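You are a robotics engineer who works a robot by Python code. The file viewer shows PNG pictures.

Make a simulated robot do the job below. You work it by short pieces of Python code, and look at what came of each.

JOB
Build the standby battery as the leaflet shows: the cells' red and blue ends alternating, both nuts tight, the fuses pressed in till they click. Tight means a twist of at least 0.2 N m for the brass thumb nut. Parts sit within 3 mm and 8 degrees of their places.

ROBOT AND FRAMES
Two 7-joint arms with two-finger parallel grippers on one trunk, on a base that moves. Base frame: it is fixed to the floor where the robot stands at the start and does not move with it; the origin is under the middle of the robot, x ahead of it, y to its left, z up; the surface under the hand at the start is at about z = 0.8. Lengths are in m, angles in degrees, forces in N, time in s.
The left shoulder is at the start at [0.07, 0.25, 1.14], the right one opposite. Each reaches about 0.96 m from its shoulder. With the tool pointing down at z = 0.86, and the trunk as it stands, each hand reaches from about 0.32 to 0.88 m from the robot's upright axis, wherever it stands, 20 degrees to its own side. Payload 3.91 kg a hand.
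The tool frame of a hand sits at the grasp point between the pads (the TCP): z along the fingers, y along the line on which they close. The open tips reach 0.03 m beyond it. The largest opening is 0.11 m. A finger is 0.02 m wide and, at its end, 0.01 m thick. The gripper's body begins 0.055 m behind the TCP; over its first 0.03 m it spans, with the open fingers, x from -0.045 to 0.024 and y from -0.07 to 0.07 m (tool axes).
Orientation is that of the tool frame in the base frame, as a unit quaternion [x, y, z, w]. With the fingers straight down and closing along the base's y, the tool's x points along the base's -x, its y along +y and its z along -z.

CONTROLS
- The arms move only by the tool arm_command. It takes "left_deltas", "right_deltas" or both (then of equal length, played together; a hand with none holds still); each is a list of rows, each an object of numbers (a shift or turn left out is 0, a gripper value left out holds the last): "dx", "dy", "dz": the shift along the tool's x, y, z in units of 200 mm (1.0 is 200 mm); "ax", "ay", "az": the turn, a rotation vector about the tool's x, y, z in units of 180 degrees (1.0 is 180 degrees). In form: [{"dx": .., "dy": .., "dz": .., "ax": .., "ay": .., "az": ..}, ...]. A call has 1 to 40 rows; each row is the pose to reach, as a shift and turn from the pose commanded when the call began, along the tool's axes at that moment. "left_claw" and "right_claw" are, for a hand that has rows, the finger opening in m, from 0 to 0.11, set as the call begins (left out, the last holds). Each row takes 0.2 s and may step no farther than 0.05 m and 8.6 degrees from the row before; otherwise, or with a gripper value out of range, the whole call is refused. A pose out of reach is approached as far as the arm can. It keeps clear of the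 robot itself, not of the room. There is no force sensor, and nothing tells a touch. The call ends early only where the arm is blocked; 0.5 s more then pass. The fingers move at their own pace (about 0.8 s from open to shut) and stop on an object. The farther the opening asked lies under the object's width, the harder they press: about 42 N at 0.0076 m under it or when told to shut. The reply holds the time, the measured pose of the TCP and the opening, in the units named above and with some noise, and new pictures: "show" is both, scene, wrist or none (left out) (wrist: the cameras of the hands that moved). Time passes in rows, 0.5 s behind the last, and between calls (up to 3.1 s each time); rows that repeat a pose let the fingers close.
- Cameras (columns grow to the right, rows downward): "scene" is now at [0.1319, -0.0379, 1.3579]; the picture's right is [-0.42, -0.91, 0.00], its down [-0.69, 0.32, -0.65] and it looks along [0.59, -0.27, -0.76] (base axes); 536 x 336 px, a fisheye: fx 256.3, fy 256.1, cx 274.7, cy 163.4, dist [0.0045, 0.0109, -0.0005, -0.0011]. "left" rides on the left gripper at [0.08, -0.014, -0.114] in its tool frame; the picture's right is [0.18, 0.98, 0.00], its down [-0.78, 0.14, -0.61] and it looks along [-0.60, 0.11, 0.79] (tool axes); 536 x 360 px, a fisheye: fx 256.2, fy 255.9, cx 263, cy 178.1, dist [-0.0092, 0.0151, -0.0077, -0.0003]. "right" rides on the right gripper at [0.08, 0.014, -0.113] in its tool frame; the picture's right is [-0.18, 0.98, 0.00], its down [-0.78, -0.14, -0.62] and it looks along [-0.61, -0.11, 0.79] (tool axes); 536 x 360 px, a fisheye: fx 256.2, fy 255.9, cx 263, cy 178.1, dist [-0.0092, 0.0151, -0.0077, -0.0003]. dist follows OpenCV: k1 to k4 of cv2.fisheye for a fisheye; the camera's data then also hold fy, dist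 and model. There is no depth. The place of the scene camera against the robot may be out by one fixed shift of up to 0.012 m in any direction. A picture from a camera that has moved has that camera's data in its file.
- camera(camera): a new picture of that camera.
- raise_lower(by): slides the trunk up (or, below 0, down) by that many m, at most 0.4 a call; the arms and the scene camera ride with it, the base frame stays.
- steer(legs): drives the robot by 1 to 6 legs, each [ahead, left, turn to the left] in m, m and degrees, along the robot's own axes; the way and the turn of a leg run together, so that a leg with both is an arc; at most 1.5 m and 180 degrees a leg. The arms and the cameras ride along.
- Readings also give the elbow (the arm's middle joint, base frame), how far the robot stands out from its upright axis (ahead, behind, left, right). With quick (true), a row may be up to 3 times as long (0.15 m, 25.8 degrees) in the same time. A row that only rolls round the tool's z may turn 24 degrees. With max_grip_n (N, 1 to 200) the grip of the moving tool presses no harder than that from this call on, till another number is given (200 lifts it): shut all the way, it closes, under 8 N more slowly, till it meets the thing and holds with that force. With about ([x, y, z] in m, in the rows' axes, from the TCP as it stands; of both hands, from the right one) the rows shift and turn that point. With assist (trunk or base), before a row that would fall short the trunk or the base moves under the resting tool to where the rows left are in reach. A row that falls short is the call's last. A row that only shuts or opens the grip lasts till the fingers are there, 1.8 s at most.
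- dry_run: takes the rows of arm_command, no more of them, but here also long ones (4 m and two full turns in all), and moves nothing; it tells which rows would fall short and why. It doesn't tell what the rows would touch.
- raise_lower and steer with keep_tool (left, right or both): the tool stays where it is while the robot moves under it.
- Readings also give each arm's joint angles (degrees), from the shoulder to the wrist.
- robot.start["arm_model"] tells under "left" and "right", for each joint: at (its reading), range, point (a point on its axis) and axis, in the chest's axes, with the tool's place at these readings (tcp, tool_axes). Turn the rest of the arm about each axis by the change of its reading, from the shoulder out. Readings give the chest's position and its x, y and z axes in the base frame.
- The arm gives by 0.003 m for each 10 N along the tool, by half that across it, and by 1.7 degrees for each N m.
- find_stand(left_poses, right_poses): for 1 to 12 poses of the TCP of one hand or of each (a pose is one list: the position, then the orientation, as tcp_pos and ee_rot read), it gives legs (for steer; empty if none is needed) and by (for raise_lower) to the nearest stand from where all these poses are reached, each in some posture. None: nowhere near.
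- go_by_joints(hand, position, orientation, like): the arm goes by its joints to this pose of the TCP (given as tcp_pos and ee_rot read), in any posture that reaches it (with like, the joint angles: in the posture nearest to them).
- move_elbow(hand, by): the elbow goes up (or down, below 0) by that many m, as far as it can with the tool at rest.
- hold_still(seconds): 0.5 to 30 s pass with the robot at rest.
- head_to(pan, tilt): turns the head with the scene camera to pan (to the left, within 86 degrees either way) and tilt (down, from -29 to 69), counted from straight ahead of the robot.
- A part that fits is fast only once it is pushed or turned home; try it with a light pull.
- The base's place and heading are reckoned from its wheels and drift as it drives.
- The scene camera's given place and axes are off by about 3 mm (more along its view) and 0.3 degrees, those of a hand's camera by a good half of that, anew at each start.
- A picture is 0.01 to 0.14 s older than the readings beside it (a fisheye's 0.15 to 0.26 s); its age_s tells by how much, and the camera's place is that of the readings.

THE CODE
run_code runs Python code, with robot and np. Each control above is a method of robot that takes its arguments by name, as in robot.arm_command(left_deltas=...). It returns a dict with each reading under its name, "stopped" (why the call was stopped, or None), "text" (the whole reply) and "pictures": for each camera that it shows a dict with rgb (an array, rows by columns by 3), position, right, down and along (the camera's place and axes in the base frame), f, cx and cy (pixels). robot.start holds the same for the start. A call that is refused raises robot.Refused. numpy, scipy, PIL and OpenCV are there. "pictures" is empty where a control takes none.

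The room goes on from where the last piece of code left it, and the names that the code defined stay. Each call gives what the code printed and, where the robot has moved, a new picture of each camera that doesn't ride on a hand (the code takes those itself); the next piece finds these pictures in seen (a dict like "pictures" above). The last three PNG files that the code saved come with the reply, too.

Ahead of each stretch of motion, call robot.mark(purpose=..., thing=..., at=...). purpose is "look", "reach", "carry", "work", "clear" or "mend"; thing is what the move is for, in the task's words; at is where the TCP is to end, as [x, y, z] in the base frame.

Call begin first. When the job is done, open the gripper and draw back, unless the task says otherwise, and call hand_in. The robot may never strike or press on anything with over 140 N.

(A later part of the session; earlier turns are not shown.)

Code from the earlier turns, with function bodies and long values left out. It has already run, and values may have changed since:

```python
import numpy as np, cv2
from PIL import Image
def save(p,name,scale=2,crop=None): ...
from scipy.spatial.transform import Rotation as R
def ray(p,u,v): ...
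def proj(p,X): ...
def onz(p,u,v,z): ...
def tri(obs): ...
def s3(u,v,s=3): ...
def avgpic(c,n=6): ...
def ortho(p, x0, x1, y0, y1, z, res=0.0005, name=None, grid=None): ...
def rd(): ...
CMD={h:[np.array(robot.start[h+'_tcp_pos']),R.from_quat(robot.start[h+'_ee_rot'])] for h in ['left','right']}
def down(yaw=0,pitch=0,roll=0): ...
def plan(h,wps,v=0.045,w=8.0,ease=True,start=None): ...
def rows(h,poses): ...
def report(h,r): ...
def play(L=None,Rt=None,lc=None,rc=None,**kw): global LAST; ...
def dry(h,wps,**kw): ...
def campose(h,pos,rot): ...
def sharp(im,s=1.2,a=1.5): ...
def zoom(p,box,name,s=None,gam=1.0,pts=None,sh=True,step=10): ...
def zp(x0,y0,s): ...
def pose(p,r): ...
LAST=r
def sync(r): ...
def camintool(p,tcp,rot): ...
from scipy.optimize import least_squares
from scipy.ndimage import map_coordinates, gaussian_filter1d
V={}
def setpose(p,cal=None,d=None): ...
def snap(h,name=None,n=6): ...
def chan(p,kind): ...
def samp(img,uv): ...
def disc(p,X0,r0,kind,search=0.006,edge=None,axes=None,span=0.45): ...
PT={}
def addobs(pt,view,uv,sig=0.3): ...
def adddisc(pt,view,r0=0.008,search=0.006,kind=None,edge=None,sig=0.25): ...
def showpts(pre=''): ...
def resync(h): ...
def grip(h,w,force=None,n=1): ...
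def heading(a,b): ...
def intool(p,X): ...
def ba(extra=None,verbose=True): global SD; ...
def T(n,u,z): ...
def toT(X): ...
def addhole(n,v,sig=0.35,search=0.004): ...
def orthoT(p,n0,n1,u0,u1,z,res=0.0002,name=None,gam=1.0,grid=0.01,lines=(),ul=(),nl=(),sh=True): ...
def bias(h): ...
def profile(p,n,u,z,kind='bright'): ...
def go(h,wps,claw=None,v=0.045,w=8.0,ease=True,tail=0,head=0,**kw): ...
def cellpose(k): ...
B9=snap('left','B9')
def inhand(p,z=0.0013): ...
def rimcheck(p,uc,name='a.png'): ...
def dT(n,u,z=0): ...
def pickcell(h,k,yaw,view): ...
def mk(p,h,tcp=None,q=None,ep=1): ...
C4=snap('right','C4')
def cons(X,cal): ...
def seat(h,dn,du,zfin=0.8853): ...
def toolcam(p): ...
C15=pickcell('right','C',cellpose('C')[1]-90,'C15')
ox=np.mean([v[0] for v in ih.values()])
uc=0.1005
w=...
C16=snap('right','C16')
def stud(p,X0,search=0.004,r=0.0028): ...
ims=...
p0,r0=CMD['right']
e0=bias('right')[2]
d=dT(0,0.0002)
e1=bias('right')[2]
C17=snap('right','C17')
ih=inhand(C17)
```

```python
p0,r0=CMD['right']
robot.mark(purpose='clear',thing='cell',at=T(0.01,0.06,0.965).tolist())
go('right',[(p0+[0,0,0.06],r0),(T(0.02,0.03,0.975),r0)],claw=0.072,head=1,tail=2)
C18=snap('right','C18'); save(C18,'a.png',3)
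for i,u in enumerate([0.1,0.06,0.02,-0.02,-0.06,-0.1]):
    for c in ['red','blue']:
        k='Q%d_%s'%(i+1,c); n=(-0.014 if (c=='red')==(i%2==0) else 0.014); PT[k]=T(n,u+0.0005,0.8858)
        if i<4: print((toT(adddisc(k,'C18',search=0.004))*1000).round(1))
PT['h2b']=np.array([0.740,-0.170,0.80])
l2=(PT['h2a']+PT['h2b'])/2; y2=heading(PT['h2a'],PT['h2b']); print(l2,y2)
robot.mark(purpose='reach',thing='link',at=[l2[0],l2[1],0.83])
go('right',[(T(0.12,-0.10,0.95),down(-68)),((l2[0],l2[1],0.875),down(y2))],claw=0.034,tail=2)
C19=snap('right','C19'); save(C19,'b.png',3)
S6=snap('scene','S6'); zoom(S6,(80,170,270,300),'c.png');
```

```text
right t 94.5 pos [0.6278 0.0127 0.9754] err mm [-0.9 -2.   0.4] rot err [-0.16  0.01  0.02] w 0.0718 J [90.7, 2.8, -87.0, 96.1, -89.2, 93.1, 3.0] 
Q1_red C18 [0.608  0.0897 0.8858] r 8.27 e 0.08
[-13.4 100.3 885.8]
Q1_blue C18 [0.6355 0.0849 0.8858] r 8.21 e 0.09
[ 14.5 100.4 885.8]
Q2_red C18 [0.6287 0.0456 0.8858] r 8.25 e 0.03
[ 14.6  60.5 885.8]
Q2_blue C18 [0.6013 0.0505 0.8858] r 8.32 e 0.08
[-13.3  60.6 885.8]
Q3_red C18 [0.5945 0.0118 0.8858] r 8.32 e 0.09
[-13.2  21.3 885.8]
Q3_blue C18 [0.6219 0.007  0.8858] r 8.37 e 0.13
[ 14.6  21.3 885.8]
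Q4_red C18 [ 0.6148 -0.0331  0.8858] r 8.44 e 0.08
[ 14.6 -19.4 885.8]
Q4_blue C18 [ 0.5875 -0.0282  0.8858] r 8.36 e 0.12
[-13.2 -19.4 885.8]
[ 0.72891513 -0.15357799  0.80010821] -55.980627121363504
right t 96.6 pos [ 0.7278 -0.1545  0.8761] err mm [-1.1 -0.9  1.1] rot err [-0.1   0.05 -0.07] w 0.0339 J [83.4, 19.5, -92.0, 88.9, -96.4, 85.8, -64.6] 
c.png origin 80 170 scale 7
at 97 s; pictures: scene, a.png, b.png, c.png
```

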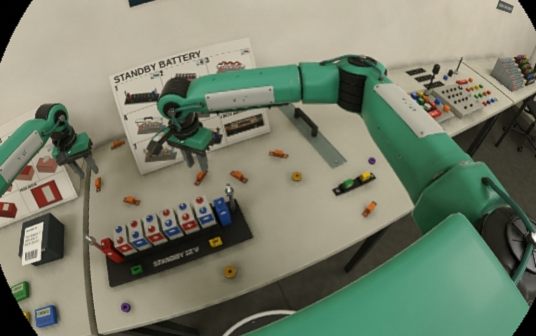

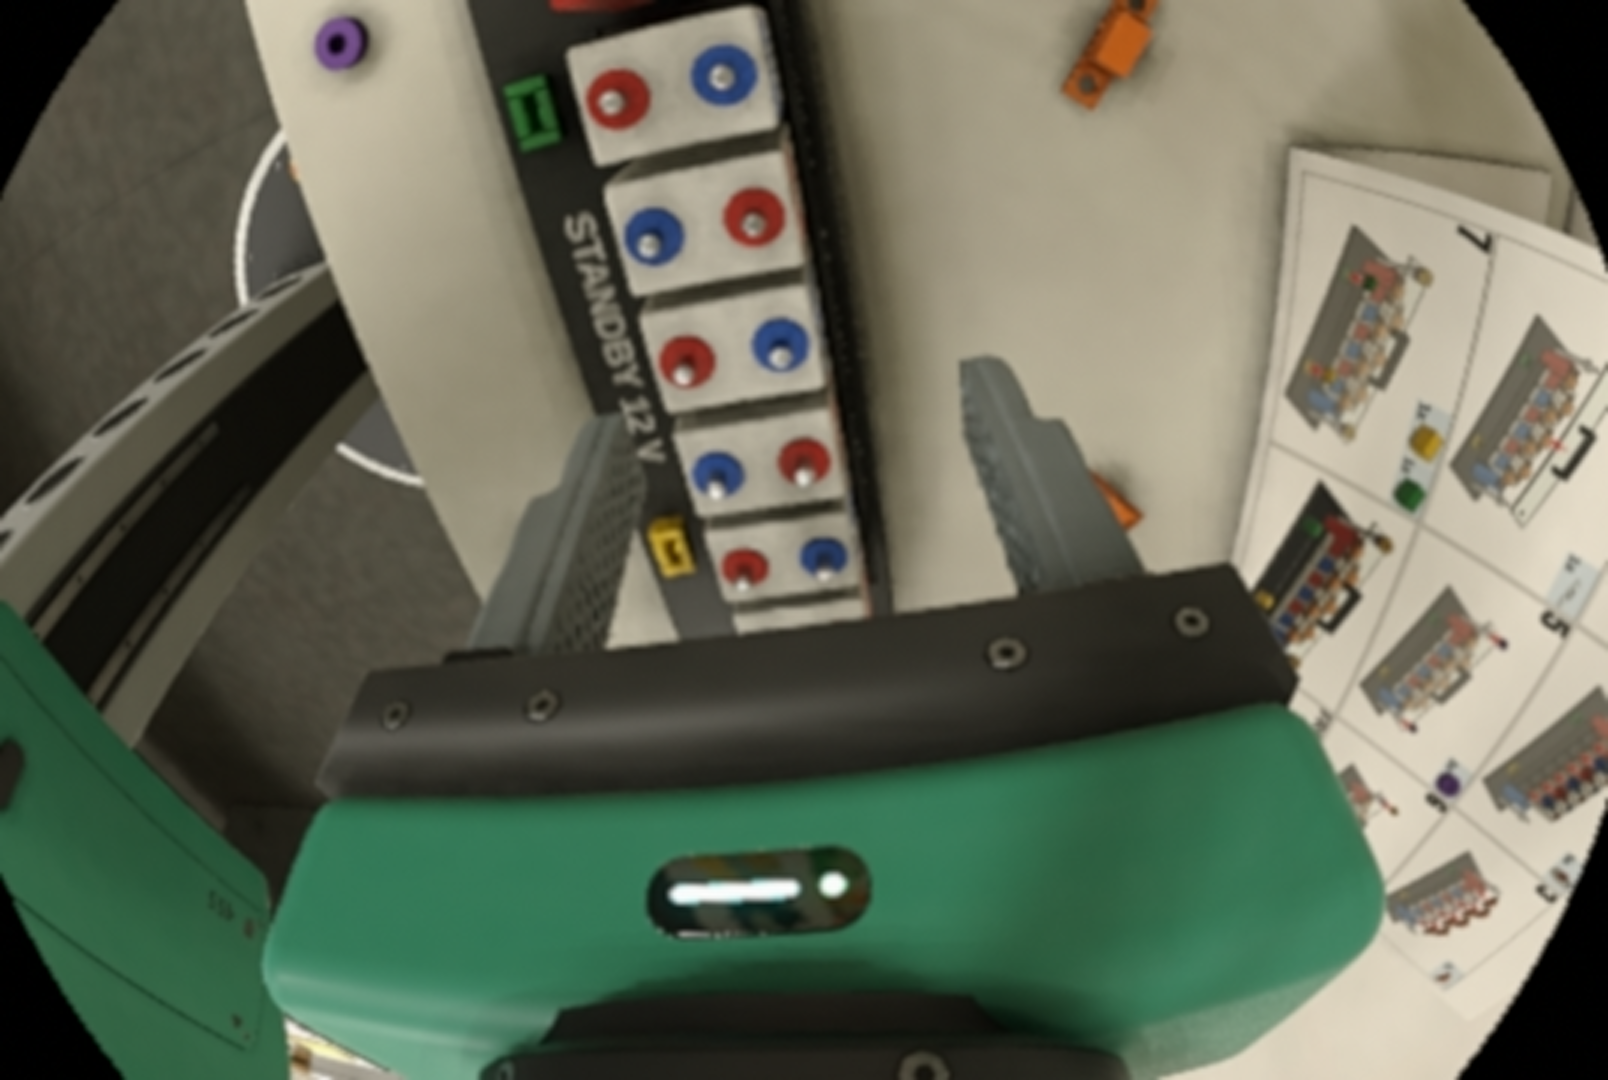

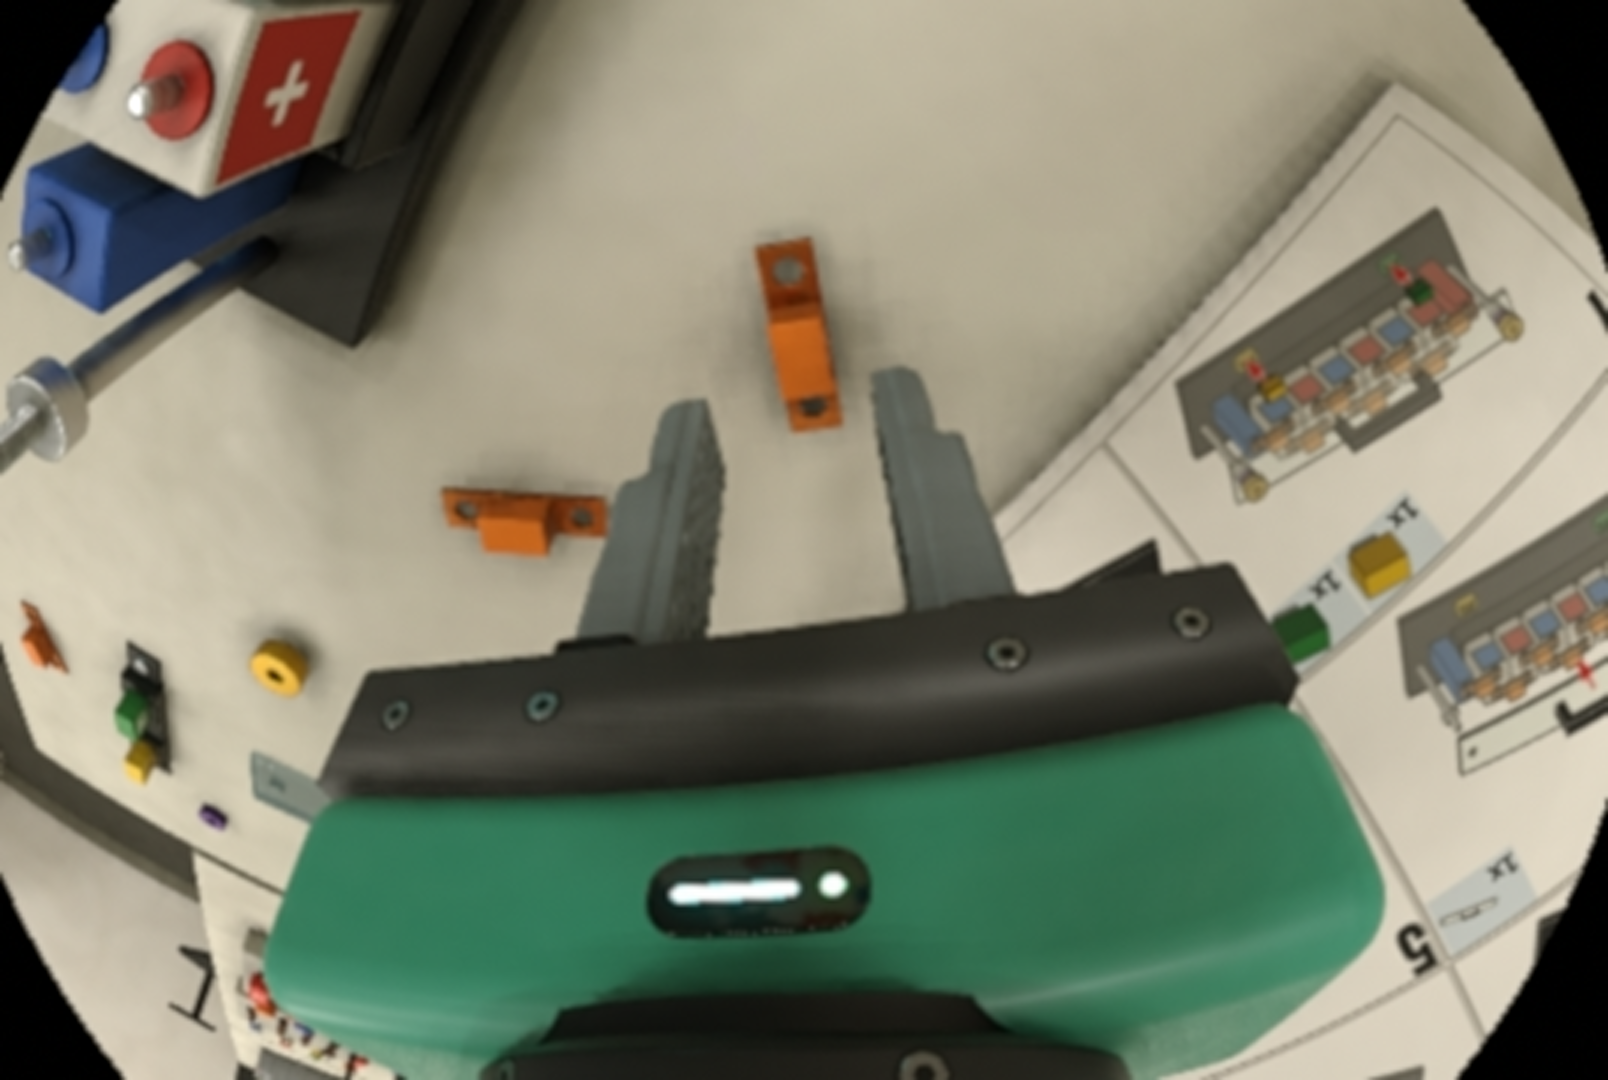

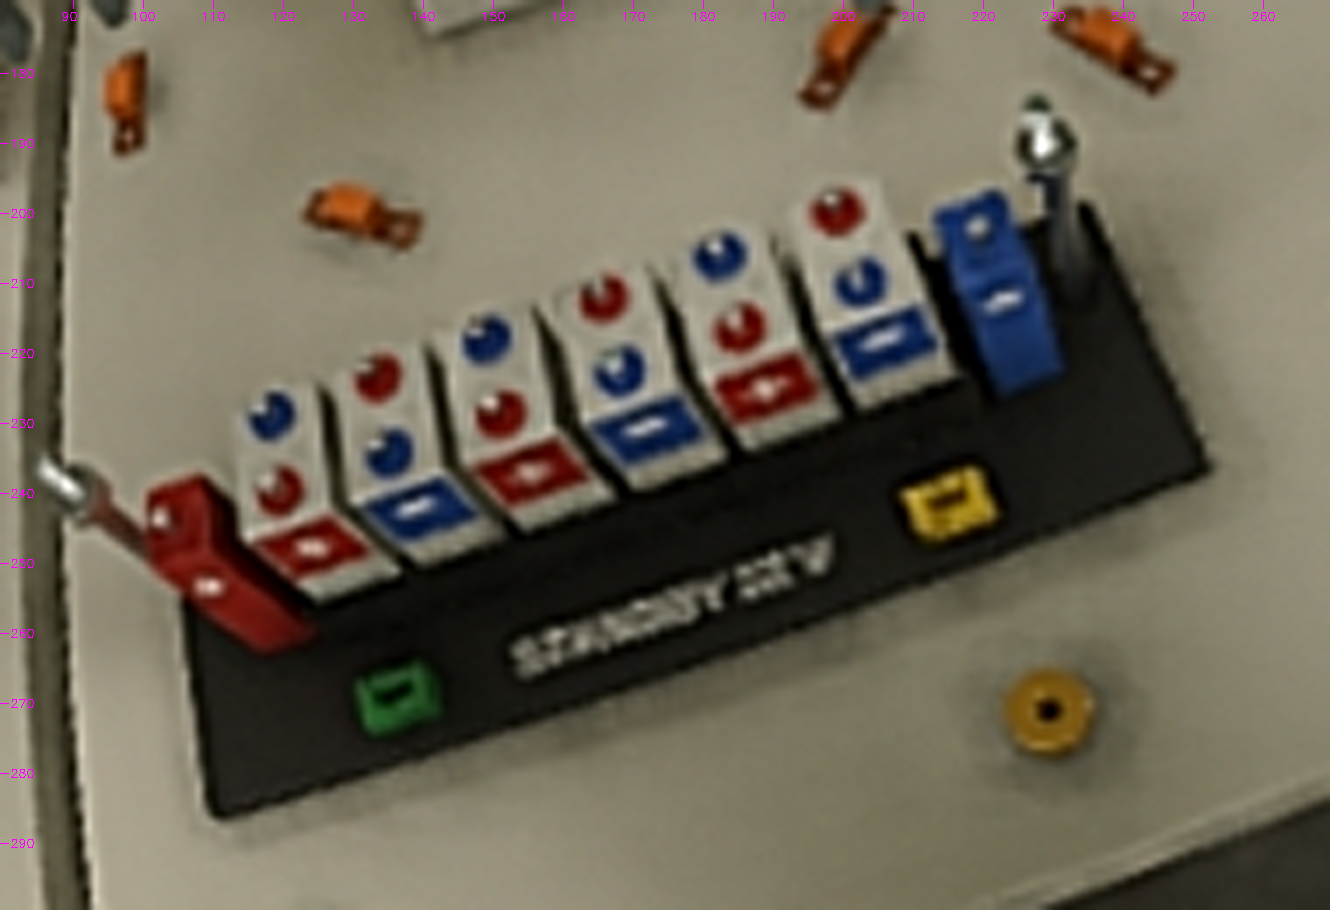

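```python
def orthoF(p,c,rot,ext,res=0.0001,gam=1.0,lines=None,circ=None,sh=True):
    """picture on the plane through c spanned by rot's x (image up) and y; ext=(x0,x1,y0,y1)"""
    xs=np.arange(ext[1],ext[0],-res); ys=np.arange(ext[3],ext[2],-res)
    X,Y=np.meshgrid(xs,ys,indexing='ij')
    W=np.array(c)+X[...,None]*rot.apply([1,0,0])+Y[...,None]*rot.apply([0,1,0])
    uv=proj(p,W).astype(np.float32); src=sharp(p['rgb'],1.2,0.8) if sh else p['rgb']
    im=cv2.remap((255*(src/255.)**gam).astype(np.uint8),uv[...,0],uv[...,1],cv2.INTER_CUBIC)
    g=0.005
    for x in np.arange(np.ceil(ext[0]/g)*g,ext[1],g):
        r=int(round((ext[1]-x)/res)); cv2.line(im,(0,r),(8,r),(255,0,255),1); cv2.putText(im,'%d'%round(x*1000),(10,r+4),0,0.35,(255,0,255),1)
    for y in np.arange(np.ceil(ext[2]/g)*g,ext[3],g):
        cc=int(round((ext[3]-y)/res)); cv2.line(im,(cc,0),(cc,8),(255,0,255),1); cv2.putText(im,'%d'%round(y*1000),(cc-8,20),0,0.35,(255,0,255),1)
    px=lambda x,y:(int(round((ext[3]-y)/res*16)),int(round((ext[1]-x)/res*16)))
    for l in lines or []: cv2.polylines(im,[np.array([px(*q) for q in l],np.int32)],False,(0,255,0),1,cv2.LINE_AA,4)
    for x,y,r in circ or []: cv2.circle(im,px(x,y),int(r/res*16),(0,255,0),1,cv2.LINE_AA,4)
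    return im
Rz=lambda a:R.from_euler('z',a,degrees=True)
B13=snap('left','B13')
l6=(PT['h6a']+PT['h6b'])/2; y6=heading(PT['h6a'],PT['h6b'])
ext=(-0.04,0.04,-0.016,0.016)
ims=[orthoF(C19,[l2[0],l2[1],z],Rz(y2),ext) for z in [0.8005,0.814]]+[orthoF(B13,[l6[0],l6[1],z],Rz(y6),ext) for z in [0.8005,0.814]]+[orthoF(B9,[l6[0],l6[1],z],Rz(y6),ext) for z in [0.814]]
Image.fromarray(np.hstack(ims)).save('a.png')
l3=(PT['h3a']+PT['h3b'])/2; y3=heading(PT['h3a'],PT['h3b'])
im=orthoF(C19,l3+Rz(y3).apply([0,0.007,-0.0005]),Rz(y3+0)*R.from_euler('x',90,degrees=True)*Rz(90),(-0.008,0.03,-0.04,0.04),res=0.00008)
Image.fromarray(im).save('b.png')
```

```text
at 97 s; pictures: a.png, b.png
```

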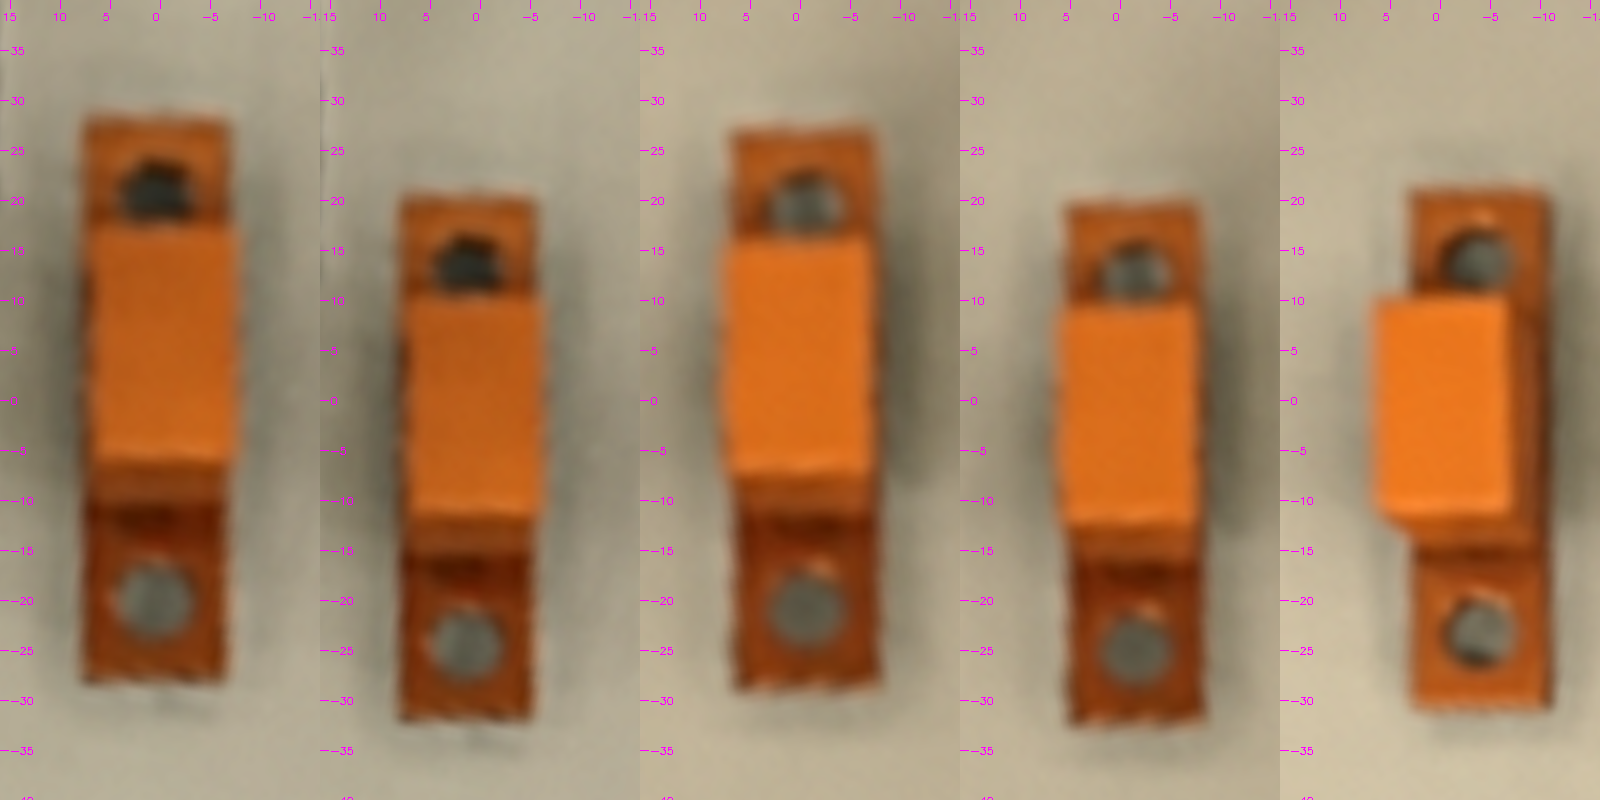

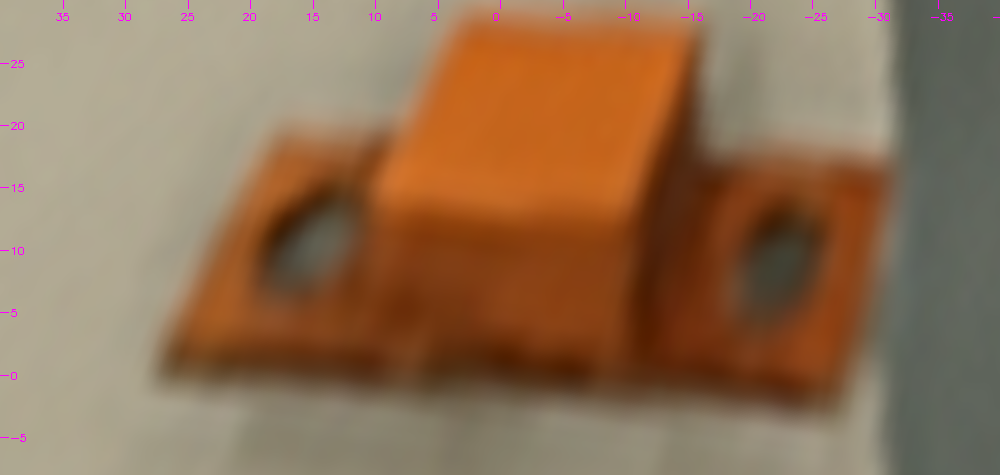

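```python
def edgefit(p,c,rot,pts,nrm,kind,rng=0.003,free=(0,1,2),iters=3,pol=None,dbg=False):
    """planar fit in the object's xy plane. pts,nrm: Nx3 in object frame. free: 0 x,1 y,2 yaw,3 grow,4 scale"""
    c=np.array(c,float); img=chan(p,kind) if isinstance(kind,str) else kind; pts=np.array(pts,float); nrm=np.array(nrm,float); ex=np.zeros(5)
    for it in range(iters):
        rs=np.linspace(-rng,rng,61); P_=pts*np.array([1+ex[4],1+ex[4],1])+nrm*ex[3]
        W=c+rot.apply(P_)[:,None,:]+rot.apply(nrm)[:,None,:]*rs[None,:,None]
        val=samp(img,proj(p,W)); gr=-gaussian_filter1d(val,max(0.00025/(rs[1]-rs[0]),1),axis=1,order=1)
        j=gr.argmax(1); w=gr.max(1); ok=(w>0.35*np.percentile(w,70))&(j>1)&(j<59); d=rs[j]
        A=np.stack([nrm[:,0],nrm[:,1],pts[:,0]*nrm[:,1]-pts[:,1]*nrm[:,0],np.ones(len(d)),(pts[:,:2]*nrm[:,:2]).sum(1)],1)[:,list(free)]
        s=least_squares(lambda x:(A@x-d)[ok],np.zeros(len(free)),loss='cauchy',f_scale=0.00025,x_scale=0.001)
        x=np.zeros(5); x[list(free)]=s.x
        c=c+rot.apply([x[0],x[1],0]); rot=rot*R.from_rotvec([0,0,x[2]]); ex[3:]+=x[3:]
        rng=max(rng*0.6,0.0012)
    return c,rot,ex[3:],np.median(np.abs(s.fun)),ok.mean()
def linkmodel(near=-1,sides=True):
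    P_=[];N_=[]
    for sx in [-1,1]:
        for y in np.linspace(-0.005,0.005,8): P_.append((sx*0.0278,y,0)); N_.append((sx,0,0))
        for sy in [-1,1]:
            for x in np.linspace(0.0195 if sx!=near else 0.014,0.026,7): P_.append((sx*x,sy*0.0073,0)); N_.append((0,sy,0))
    for a in np.linspace(0,2*np.pi,24,endpoint=False):
        P_.append((near*0.02+0.0037*np.cos(a),0.0037*np.sin(a),0)); N_.append((-np.cos(a),-np.sin(a),0))
    return np.array(P_),np.array(N_)
def sat(p):
    f=p['rgb'].astype(np.float32)+8; return 100*(f[...,0]-f[...,2]*0.5-f[...,1]*0.5)/(f.sum(2)/3+60)
def linkfit(p,c,yaw,z=0.8002,free=(0,1,2),rng=0.004):
    c=np.array([c[0],c[1],z]); near=-1 if (p['position']-c)@Rz(yaw).apply([1,0,0])<0 else 1
    c,rot,ex,e,ok=edgefit(p,c,Rz(yaw),*linkmodel(near),sat(p),rng,free)
    y=rot.as_euler('zyx',degrees=True)[0]; print('link',c.round(4),'yaw %.1f'%y,'grow/scale',ex.round(4),'e %.2f ok %.2f'%(e*1000,ok)); return c,y
for p,c,y in [(C19,l2,y2),(B13,l6,y6)]:
    linkfit(p,c,y); linkfit(p,c,y,free=(0,1,2,3,4))
l2,y2=linkfit(C19,l2,y2)
def picklink(h,c,yaw,zt=0.8305,force=15):
    b=bias(h)*0.6; b[2]=min(max(bias(h)[2],0),0.001)
    tg=np.array([c[0],c[1],zt])-b
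    go(h,[(tg+[0,0,0.015],down(yaw),0.03),(tg,down(yaw),0.012)])
    grip(h,0.0,force=force)
    p=snap(h); return p
C20=picklink('right',l2,y2)
zoom(C20,(190,70,340,200),'a.png')
def linkhand(p,zt,free=(0,1,2,3,4)):
    # link pose in the tool frame, with its plate at tool z = zt
    tc=toolcam(p); c,rot,ex,e,ok=edgefit(tc,[0,0,zt],R.identity(),*linkmodel(1),sat(p),0.003,free)
    a=rot.as_euler('zyx',degrees=True)[0]; print('in hand',(c*1000).round(2),'turn %.2f'%a,ex.round(4),'e %.2f ok %.2f'%(e*1000,ok)); return c,a
zt=C20['tcp'][2]-0.8002
linkhand(C20,zt); lh=linkhand(C20,zt,(0,1,2))
```

```text
link [ 0.7293 -0.1535  0.8002] yaw -56.1 grow/scale [0. 0.] e 0.19 ok 1.00
link [ 0.7294 -0.1535  0.8002] yaw -56.2 grow/scale [-0.0003  0.0071] e 0.10 ok 1.00
link [0.8938 0.1462 0.8002] yaw -11.2 grow/scale [0. 0.] e 0.22 ok 1.00
link [0.894  0.1462 0.8002] yaw -11.4 grow/scale [-0.0002 -0.002 ] e 0.12 ok 1.00
link [ 0.7293 -0.1535  0.8002] yaw -56.1 grow/scale [0. 0.] e 0.19 ok 1.00
right t 97.9 pos [ 0.7287 -0.1539  0.8294] err mm [-1.3 -1.  -0.1] rot err [-0.26  0.01  0.01] w 0.0339 J [80.1, 18.8, -93.9, 86.9, -99.4, 82.5, -65.2] 
right t 100.0 pos [ 0.7289 -0.1535  0.8295] err mm [-1.1 -0.6  0. ] rot err [-0.15  0.21  0.11] w 0.0141 J [80.1, 18.7, -93.9, 86.7, -99.1, 82.6, -65.3] 
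a.png origin 190 70 scale 8
in hand [ 1.25  0.28 29.3 ] turn 0.09 [-0.0002  0.0028] e 0.11 ok 0.90
in hand [ 1.29  0.34 29.3 ] turn -0.13 [0. 0.] e 0.14 ok 0.88
at 100 s; pictures: scene, a.png
```

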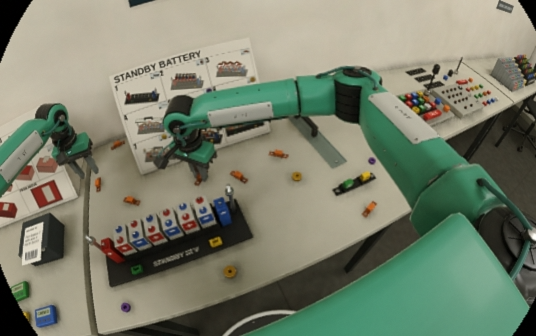

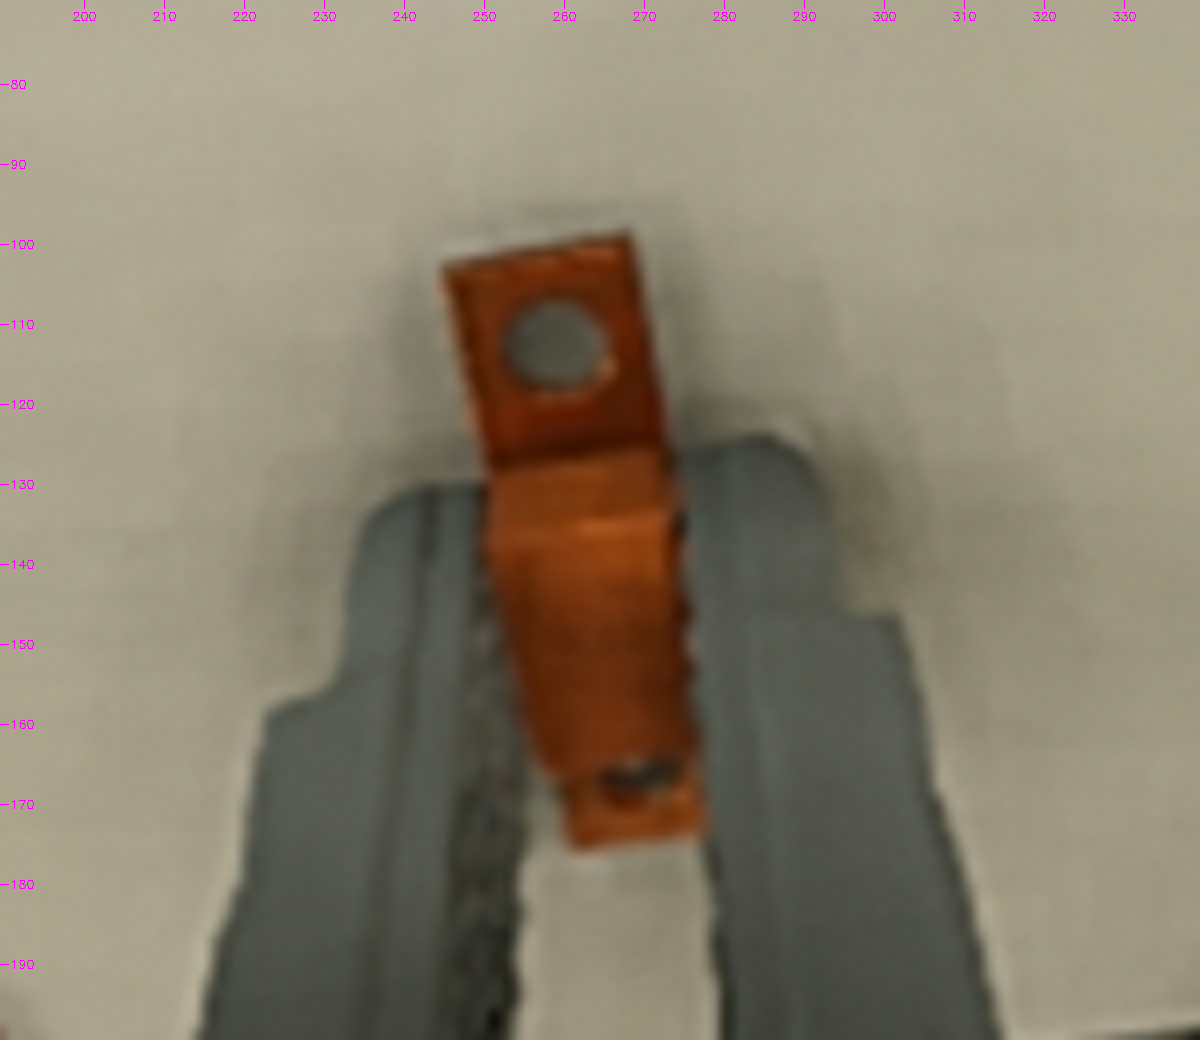

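```python
EDG={'red':'notg','blue':'notr'}
ST={}   # stud places in the tray frame: (index, row) ; index 0 = red terminal, 7 = blue terminal; row -1 front, +1 back
def colour(i,row): return 'red' if (i%2==1)==(row==-1) else 'blue'
def seedisc(p,i,row,search=0.004):
    c=colour(i,row); X,rad,e=disc(p,T(*ST[(i,row)],0.8858),0.0084,c,search,EDG[c]); return toT(X)[:2],rad,e
for i in range(1,7):
    for row in [-1,1]: ST[(i,row)]=np.array([row*0.014+0.0006,0.1405-0.04*i])
for i in range(1,6):
    for row in [-1,1]: ST[(i,row)],rad,e=seedisc(C18,i,row); print(i,row,(ST[(i,row)]*1000).round(1),round(rad*1000,2))
off=ST[(4,1)]-seedisc(C4,4,1)[0]
for row in [-1,1]: ST[(6,row)]=seedisc(C4,6,row)[0]+off; print(ST[(6,row)]*1000)
ST[(0,-1)]=np.array([-0.0131,0.1408]); ST[(7,-1)]=np.array([-0.0132,-0.1392])
def linktarget(h,i,row,lh,zplate,yaw0):
    a,b=ST[(i,row)],ST[(i+1,row)]; m=(a+b)/2
    dy=-np.degrees(np.arctan2(a[0]-b[0],a[1]-b[1]))
    rot=down(yaw0+dy)*R.from_euler('z',-lh[1],degrees=True)
    return T(m[0],m[1],zplate)-rot.apply(lh[0]),rot
def linkcheck(p,i,row,lh,refs,name='a.png'):
    offs=[]
    for k in refs:
        x,rad,e=seedisc(p,*k); offs.append(x-ST[k]); print(' ref',k,((x-ST[k])*1000).round(1),round(rad*1000,2),round(e*1000,2))
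    off=np.mean(offs,0)
    c,a=linkhand(p,lh[0][2],(0,1,2))
    H=[toT(p['tcp']+p['rot'].apply(c+Rz(a).apply([s*0.02,0,0]))) for s in [1,-1]]; H.sort(key=lambda x:-x[1])
    dd=[ST[(i,row)]+off-H[0][:2],ST[(i+1,row)]+off-H[1][:2]]
    print(' stud minus hole',(dd[0]*1000).round(1),(dd[1]*1000).round(1),'plate z',H[0][2].round(4))
    zoom(p,(170,30,360,200),name,pts=[T(*(ST[k]+off),0.8951) for k in ST])
    return (dd[0]+dd[1])/2,(dd[0][0]-dd[1][0])/0.04
tg,rt=linktarget('right',3,1,lh,0.9,-100)
p0,r0=CMD['right']
robot.mark(purpose='carry',thing='link',at=(tg-[0,0,0.013]).tolist())
go('right',[(p0+[0,0,0.03],r0,0.025),(T(0.09,-0.07,0.945),down(-78)),(tg+dT(0.001,0,0.02),rt),(tg+dT(0.001,0),rt,0.012)],tail=2)
C21=snap('right')
dd,da=linkcheck(C21,3,1,lh,[(2,1),(2,-1),(3,-1)])
```

```text
1 -1 [-13.4 100.3] 8.28
1 1 [ 14.5 100.4] 8.21
2 -1 [-13.3  60.6] 8.34
2 1 [14.6 60.5] 8.25
3 -1 [-13.2  21.3] 8.32
3 1 [14.6 21.3] 8.34
4 -1 [-13.1 -19.3] 8.35
4 1 [ 14.6 -19.4] 8.43
5 -1 [-12.9 -59.2] 8.42
5 1 [ 14.9 -59.1] 8.39
[ -12.47769365 -100.3204621 ]
[  15.71906943 -100.17130635]
right t 102.5 pos [ 0.6184 -0.0148  0.9304] err mm [-0.4 -0.4  1.1] rot err [-0.04  0.41  0.05] w 0.0141 J [85.8, 7.1, -88.7, 100.6, -93.7, 91.6, 3.2] 
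 ref (2, 1) [-0.3  1.6] 8.36 0.06
 ref (2, -1) [-0.6  1.6] 8.46 0.07
 ref (3, -1) [-0.6  1.2] 8.57 0.1
in hand [ 0.92 -0.31 29.3 ] turn 1.62 [0. 0.] e 0.27 ok 1.00
 stud minus hole [-0.9  2.7] [0.3 2. ] plate z 0.9011
a.png origin 170 30 scale 6
at 103 s; pictures: scene, a.png
```

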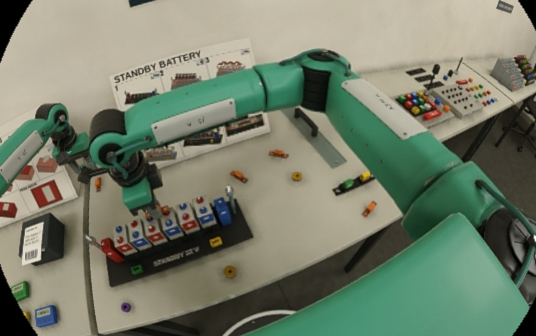

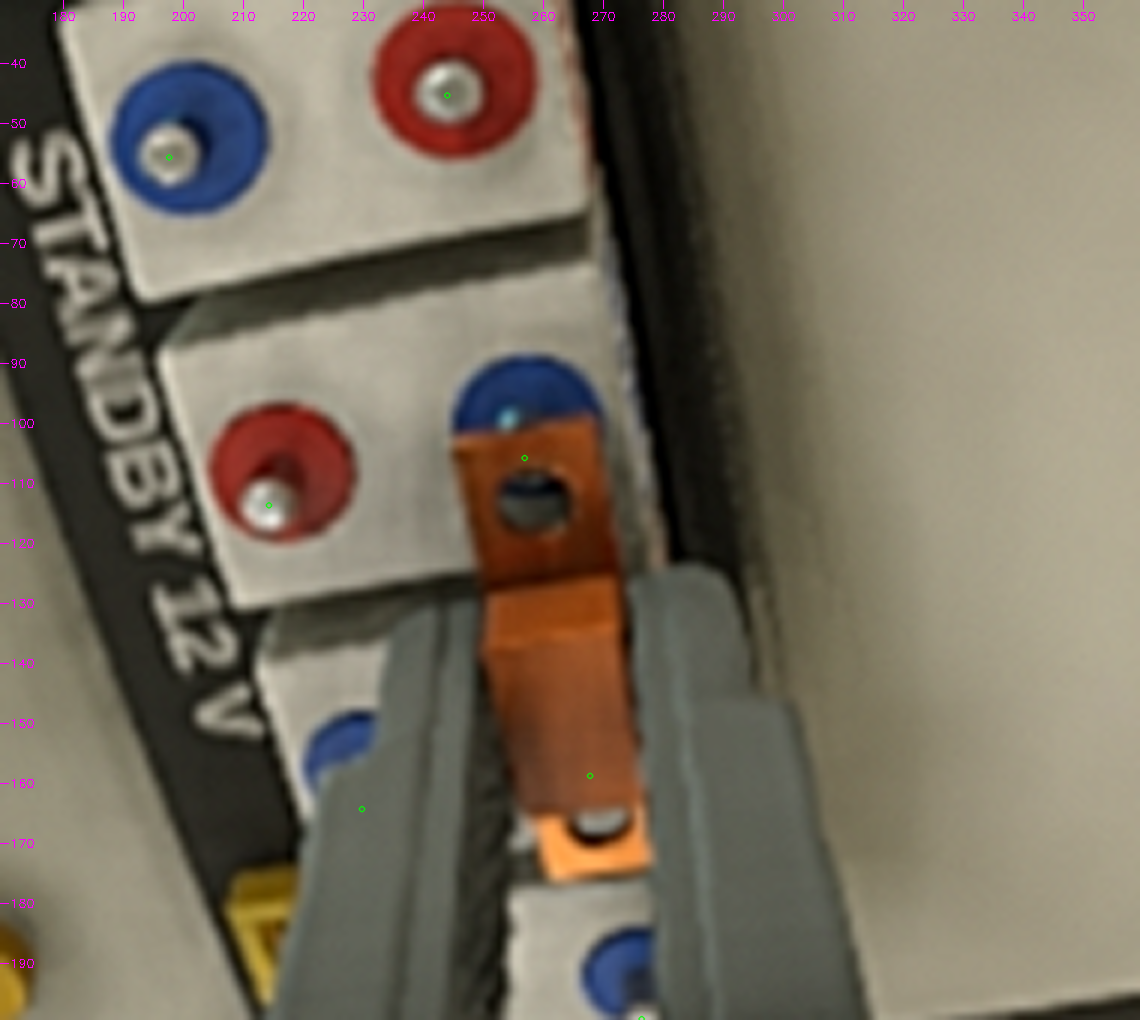

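```python
def linkcheck(p,i,row,lh,refs,name='a.png'):
    offs=[]
    for k in refs:
        x,rad,e=seedisc(p,*k); print(' ref',k,((x-ST[k])*1000).round(1),round(rad*1000,2),round(e*1000,2))
        if abs(rad-0.0084)<0.0005 and e<0.0002: offs.append(x-ST[k])
    off=np.mean(offs,0)
    c,a=lh
    H=[toT(p['tcp']+p['rot'].apply(c+Rz(a).apply([s*0.02,0,0]))) for s in [1,-1]]; H.sort(key=lambda x:-x[1])
    dd=[ST[(i,row)]+off-H[0][:2],ST[(i+1,row)]+off-H[1][:2]]
    print(' stud minus hole',(dd[0]*1000).round(1),(dd[1]*1000).round(1),'plate z',H[0][2].round(4))
    ring=lambda s:[p['tcp']+p['rot'].apply(c+Rz(a).apply([s*0.02+0.0037*np.cos(t),0.0037*np.sin(t),0])) for t in np.linspace(0,2*np.pi,25)]
    if name: zoom(p,(170,30,360,200),name,pts=[T(*(ST[k]+off),0.8951) for k in ST]+[ring(1),ring(-1)])
    return (dd[0]+dd[1])/2,H[0][2]
dd,zp_=linkcheck(C21,3,1,lh,[(2,1),(2,-1),(3,-1)],None)
def lowerlink(h,dd,zp_,zto=0.8925):
    p0,r0=CMD[h]; d=dT(*dd); e0=bias(h)[2]
    go(h,[(p0+d+[0,0,0.8985-zp_],r0,0.003),(p0+d+[0,0,zto-zp_],r0,0.003)],tail=1)
    return bias(h)[2]-e0
print(lowerlink('right',dd,zp_))
C22=snap('right'); linkcheck(C22,3,1,lh,[(2,1),(2,-1),(3,-1)]);
```

```text
ref (2, 1) [-0.3  1.6] 8.36 0.06
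 ref (2, -1) [-0.6  1.6] 8.46 0.07
 ref (3, -1) [-0.6  1.2] 8.57 0.1
 stud minus hole [-1.   2.3] [-1.   1.6] plate z 0.9011
right t 103.9 pos [ 0.6178 -0.0113  0.9198] err mm [-0.3  1.  -0.9] rot err [-0.04  0.41  0.05] w 0.0141 J [85.2, 6.7, -89.4, 100.4, -94.6, 91.0, 3.4] 
-0.0020445325925786406
 ref (2, 1) [0.1 3.2] 8.24 0.03
 ref (2, -1) [0.3 3.2] 8.32 0.07
 ref (3, -1) [0.3 3.5] 8.42 0.12
 stud minus hole [1.  0.8] [0.9 0.1] plate z 0.8905
a.png origin 170 30 scale 6
at 104 s; pictures: scene, a.png
```

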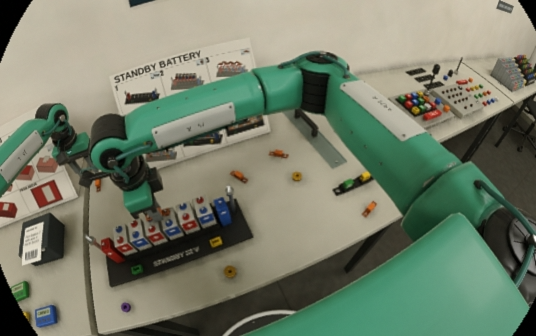

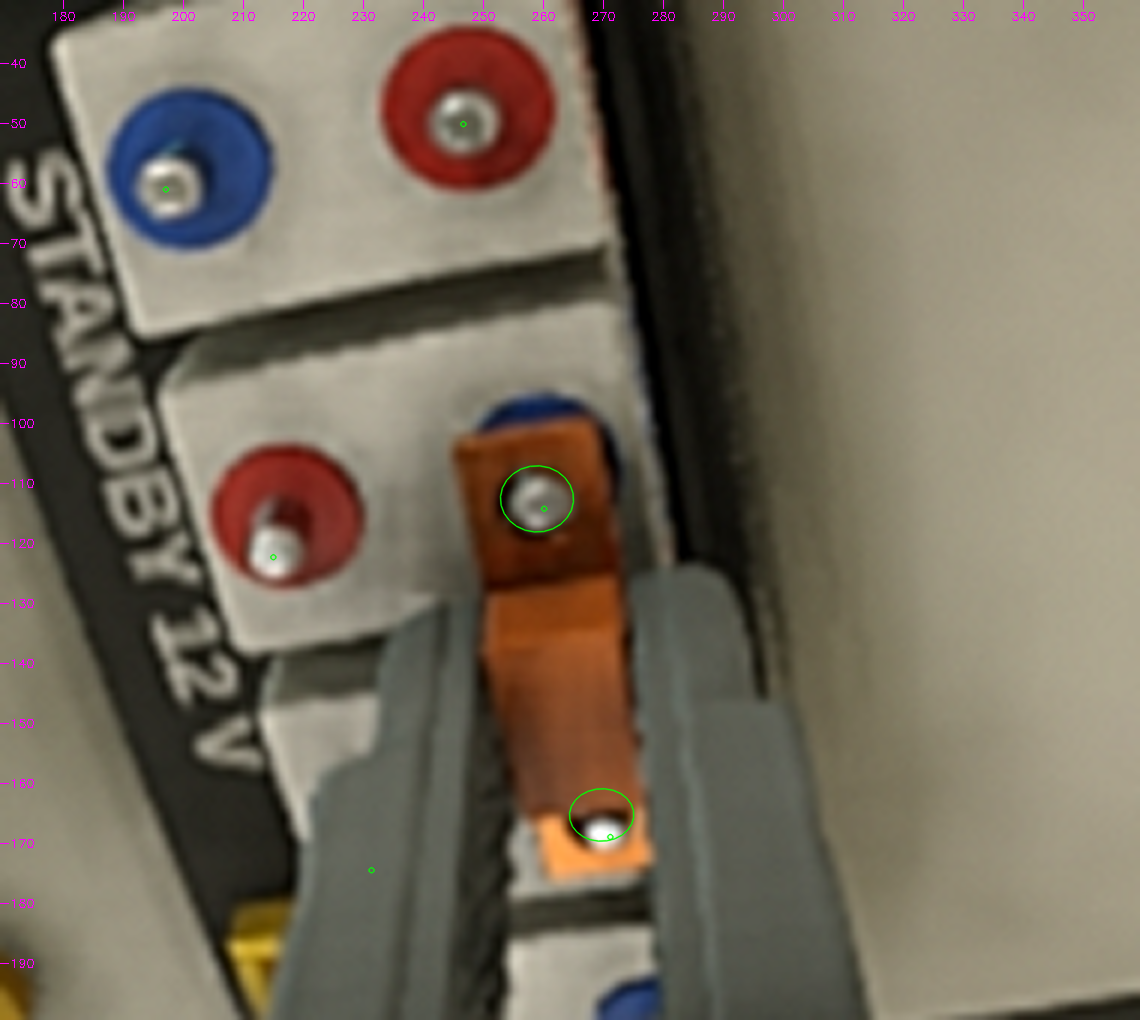

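```python
def droplink(h,dz=-0.0035):
    p0,r0=CMD[h]; go(h,[(p0+[0,0,dz],r0,0.004)],ease=False)
droplink('right')
p0,r0=CMD['right']
l3,y3=linkfit(C19,l3,y3); y3-=180
robot.mark(purpose='reach',thing='link',at=[l3[0],l3[1],0.83])
go('right',[(p0+[0,0,0.035],r0,0.025),(T(0.07,-0.12,0.97),down(-130)),((l3[0],l3[1],0.92),down(y3)),((l3[0],l3[1],0.875),down(y3))],claw=0.03,head=1,tail=2)
C23=snap('right'); save(C23,'a.png',3)
l3,y3=linkfit(C23,l3,y3)
S7=snap('scene'); zoom(S7,(80,170,270,300),'b.png');
```

```text
right t 104.3 pos [ 0.6169 -0.0129  0.9191] err mm [-1.2 -0.6  1.9] rot err [-0.22  0.26  0.05] w 0.0141 J [85.1, 6.8, -89.5, 100.5, -94.8, 90.9, 3.4] 
link [ 0.6712 -0.2417  0.8002] yaw 18.8 grow/scale [0. 0.] e 0.24 ok 1.00
right t 108.5 pos [ 0.671  -0.2417  0.8759] err mm [-0.2 -0.   0.9] rot err [-0.15  0.21 -0.02] w 0.0305 J [81.1, 34.5, -89.5, 103.4, -98.3, 87.2, 39.9] 
link [ 0.6718 -0.2414  0.8002] yaw -160.8 grow/scale [0. 0.] e 0.23 ok 1.00
b.png origin 80 170 scale 7
at 108 s; pictures: scene, a.png, b.png
```

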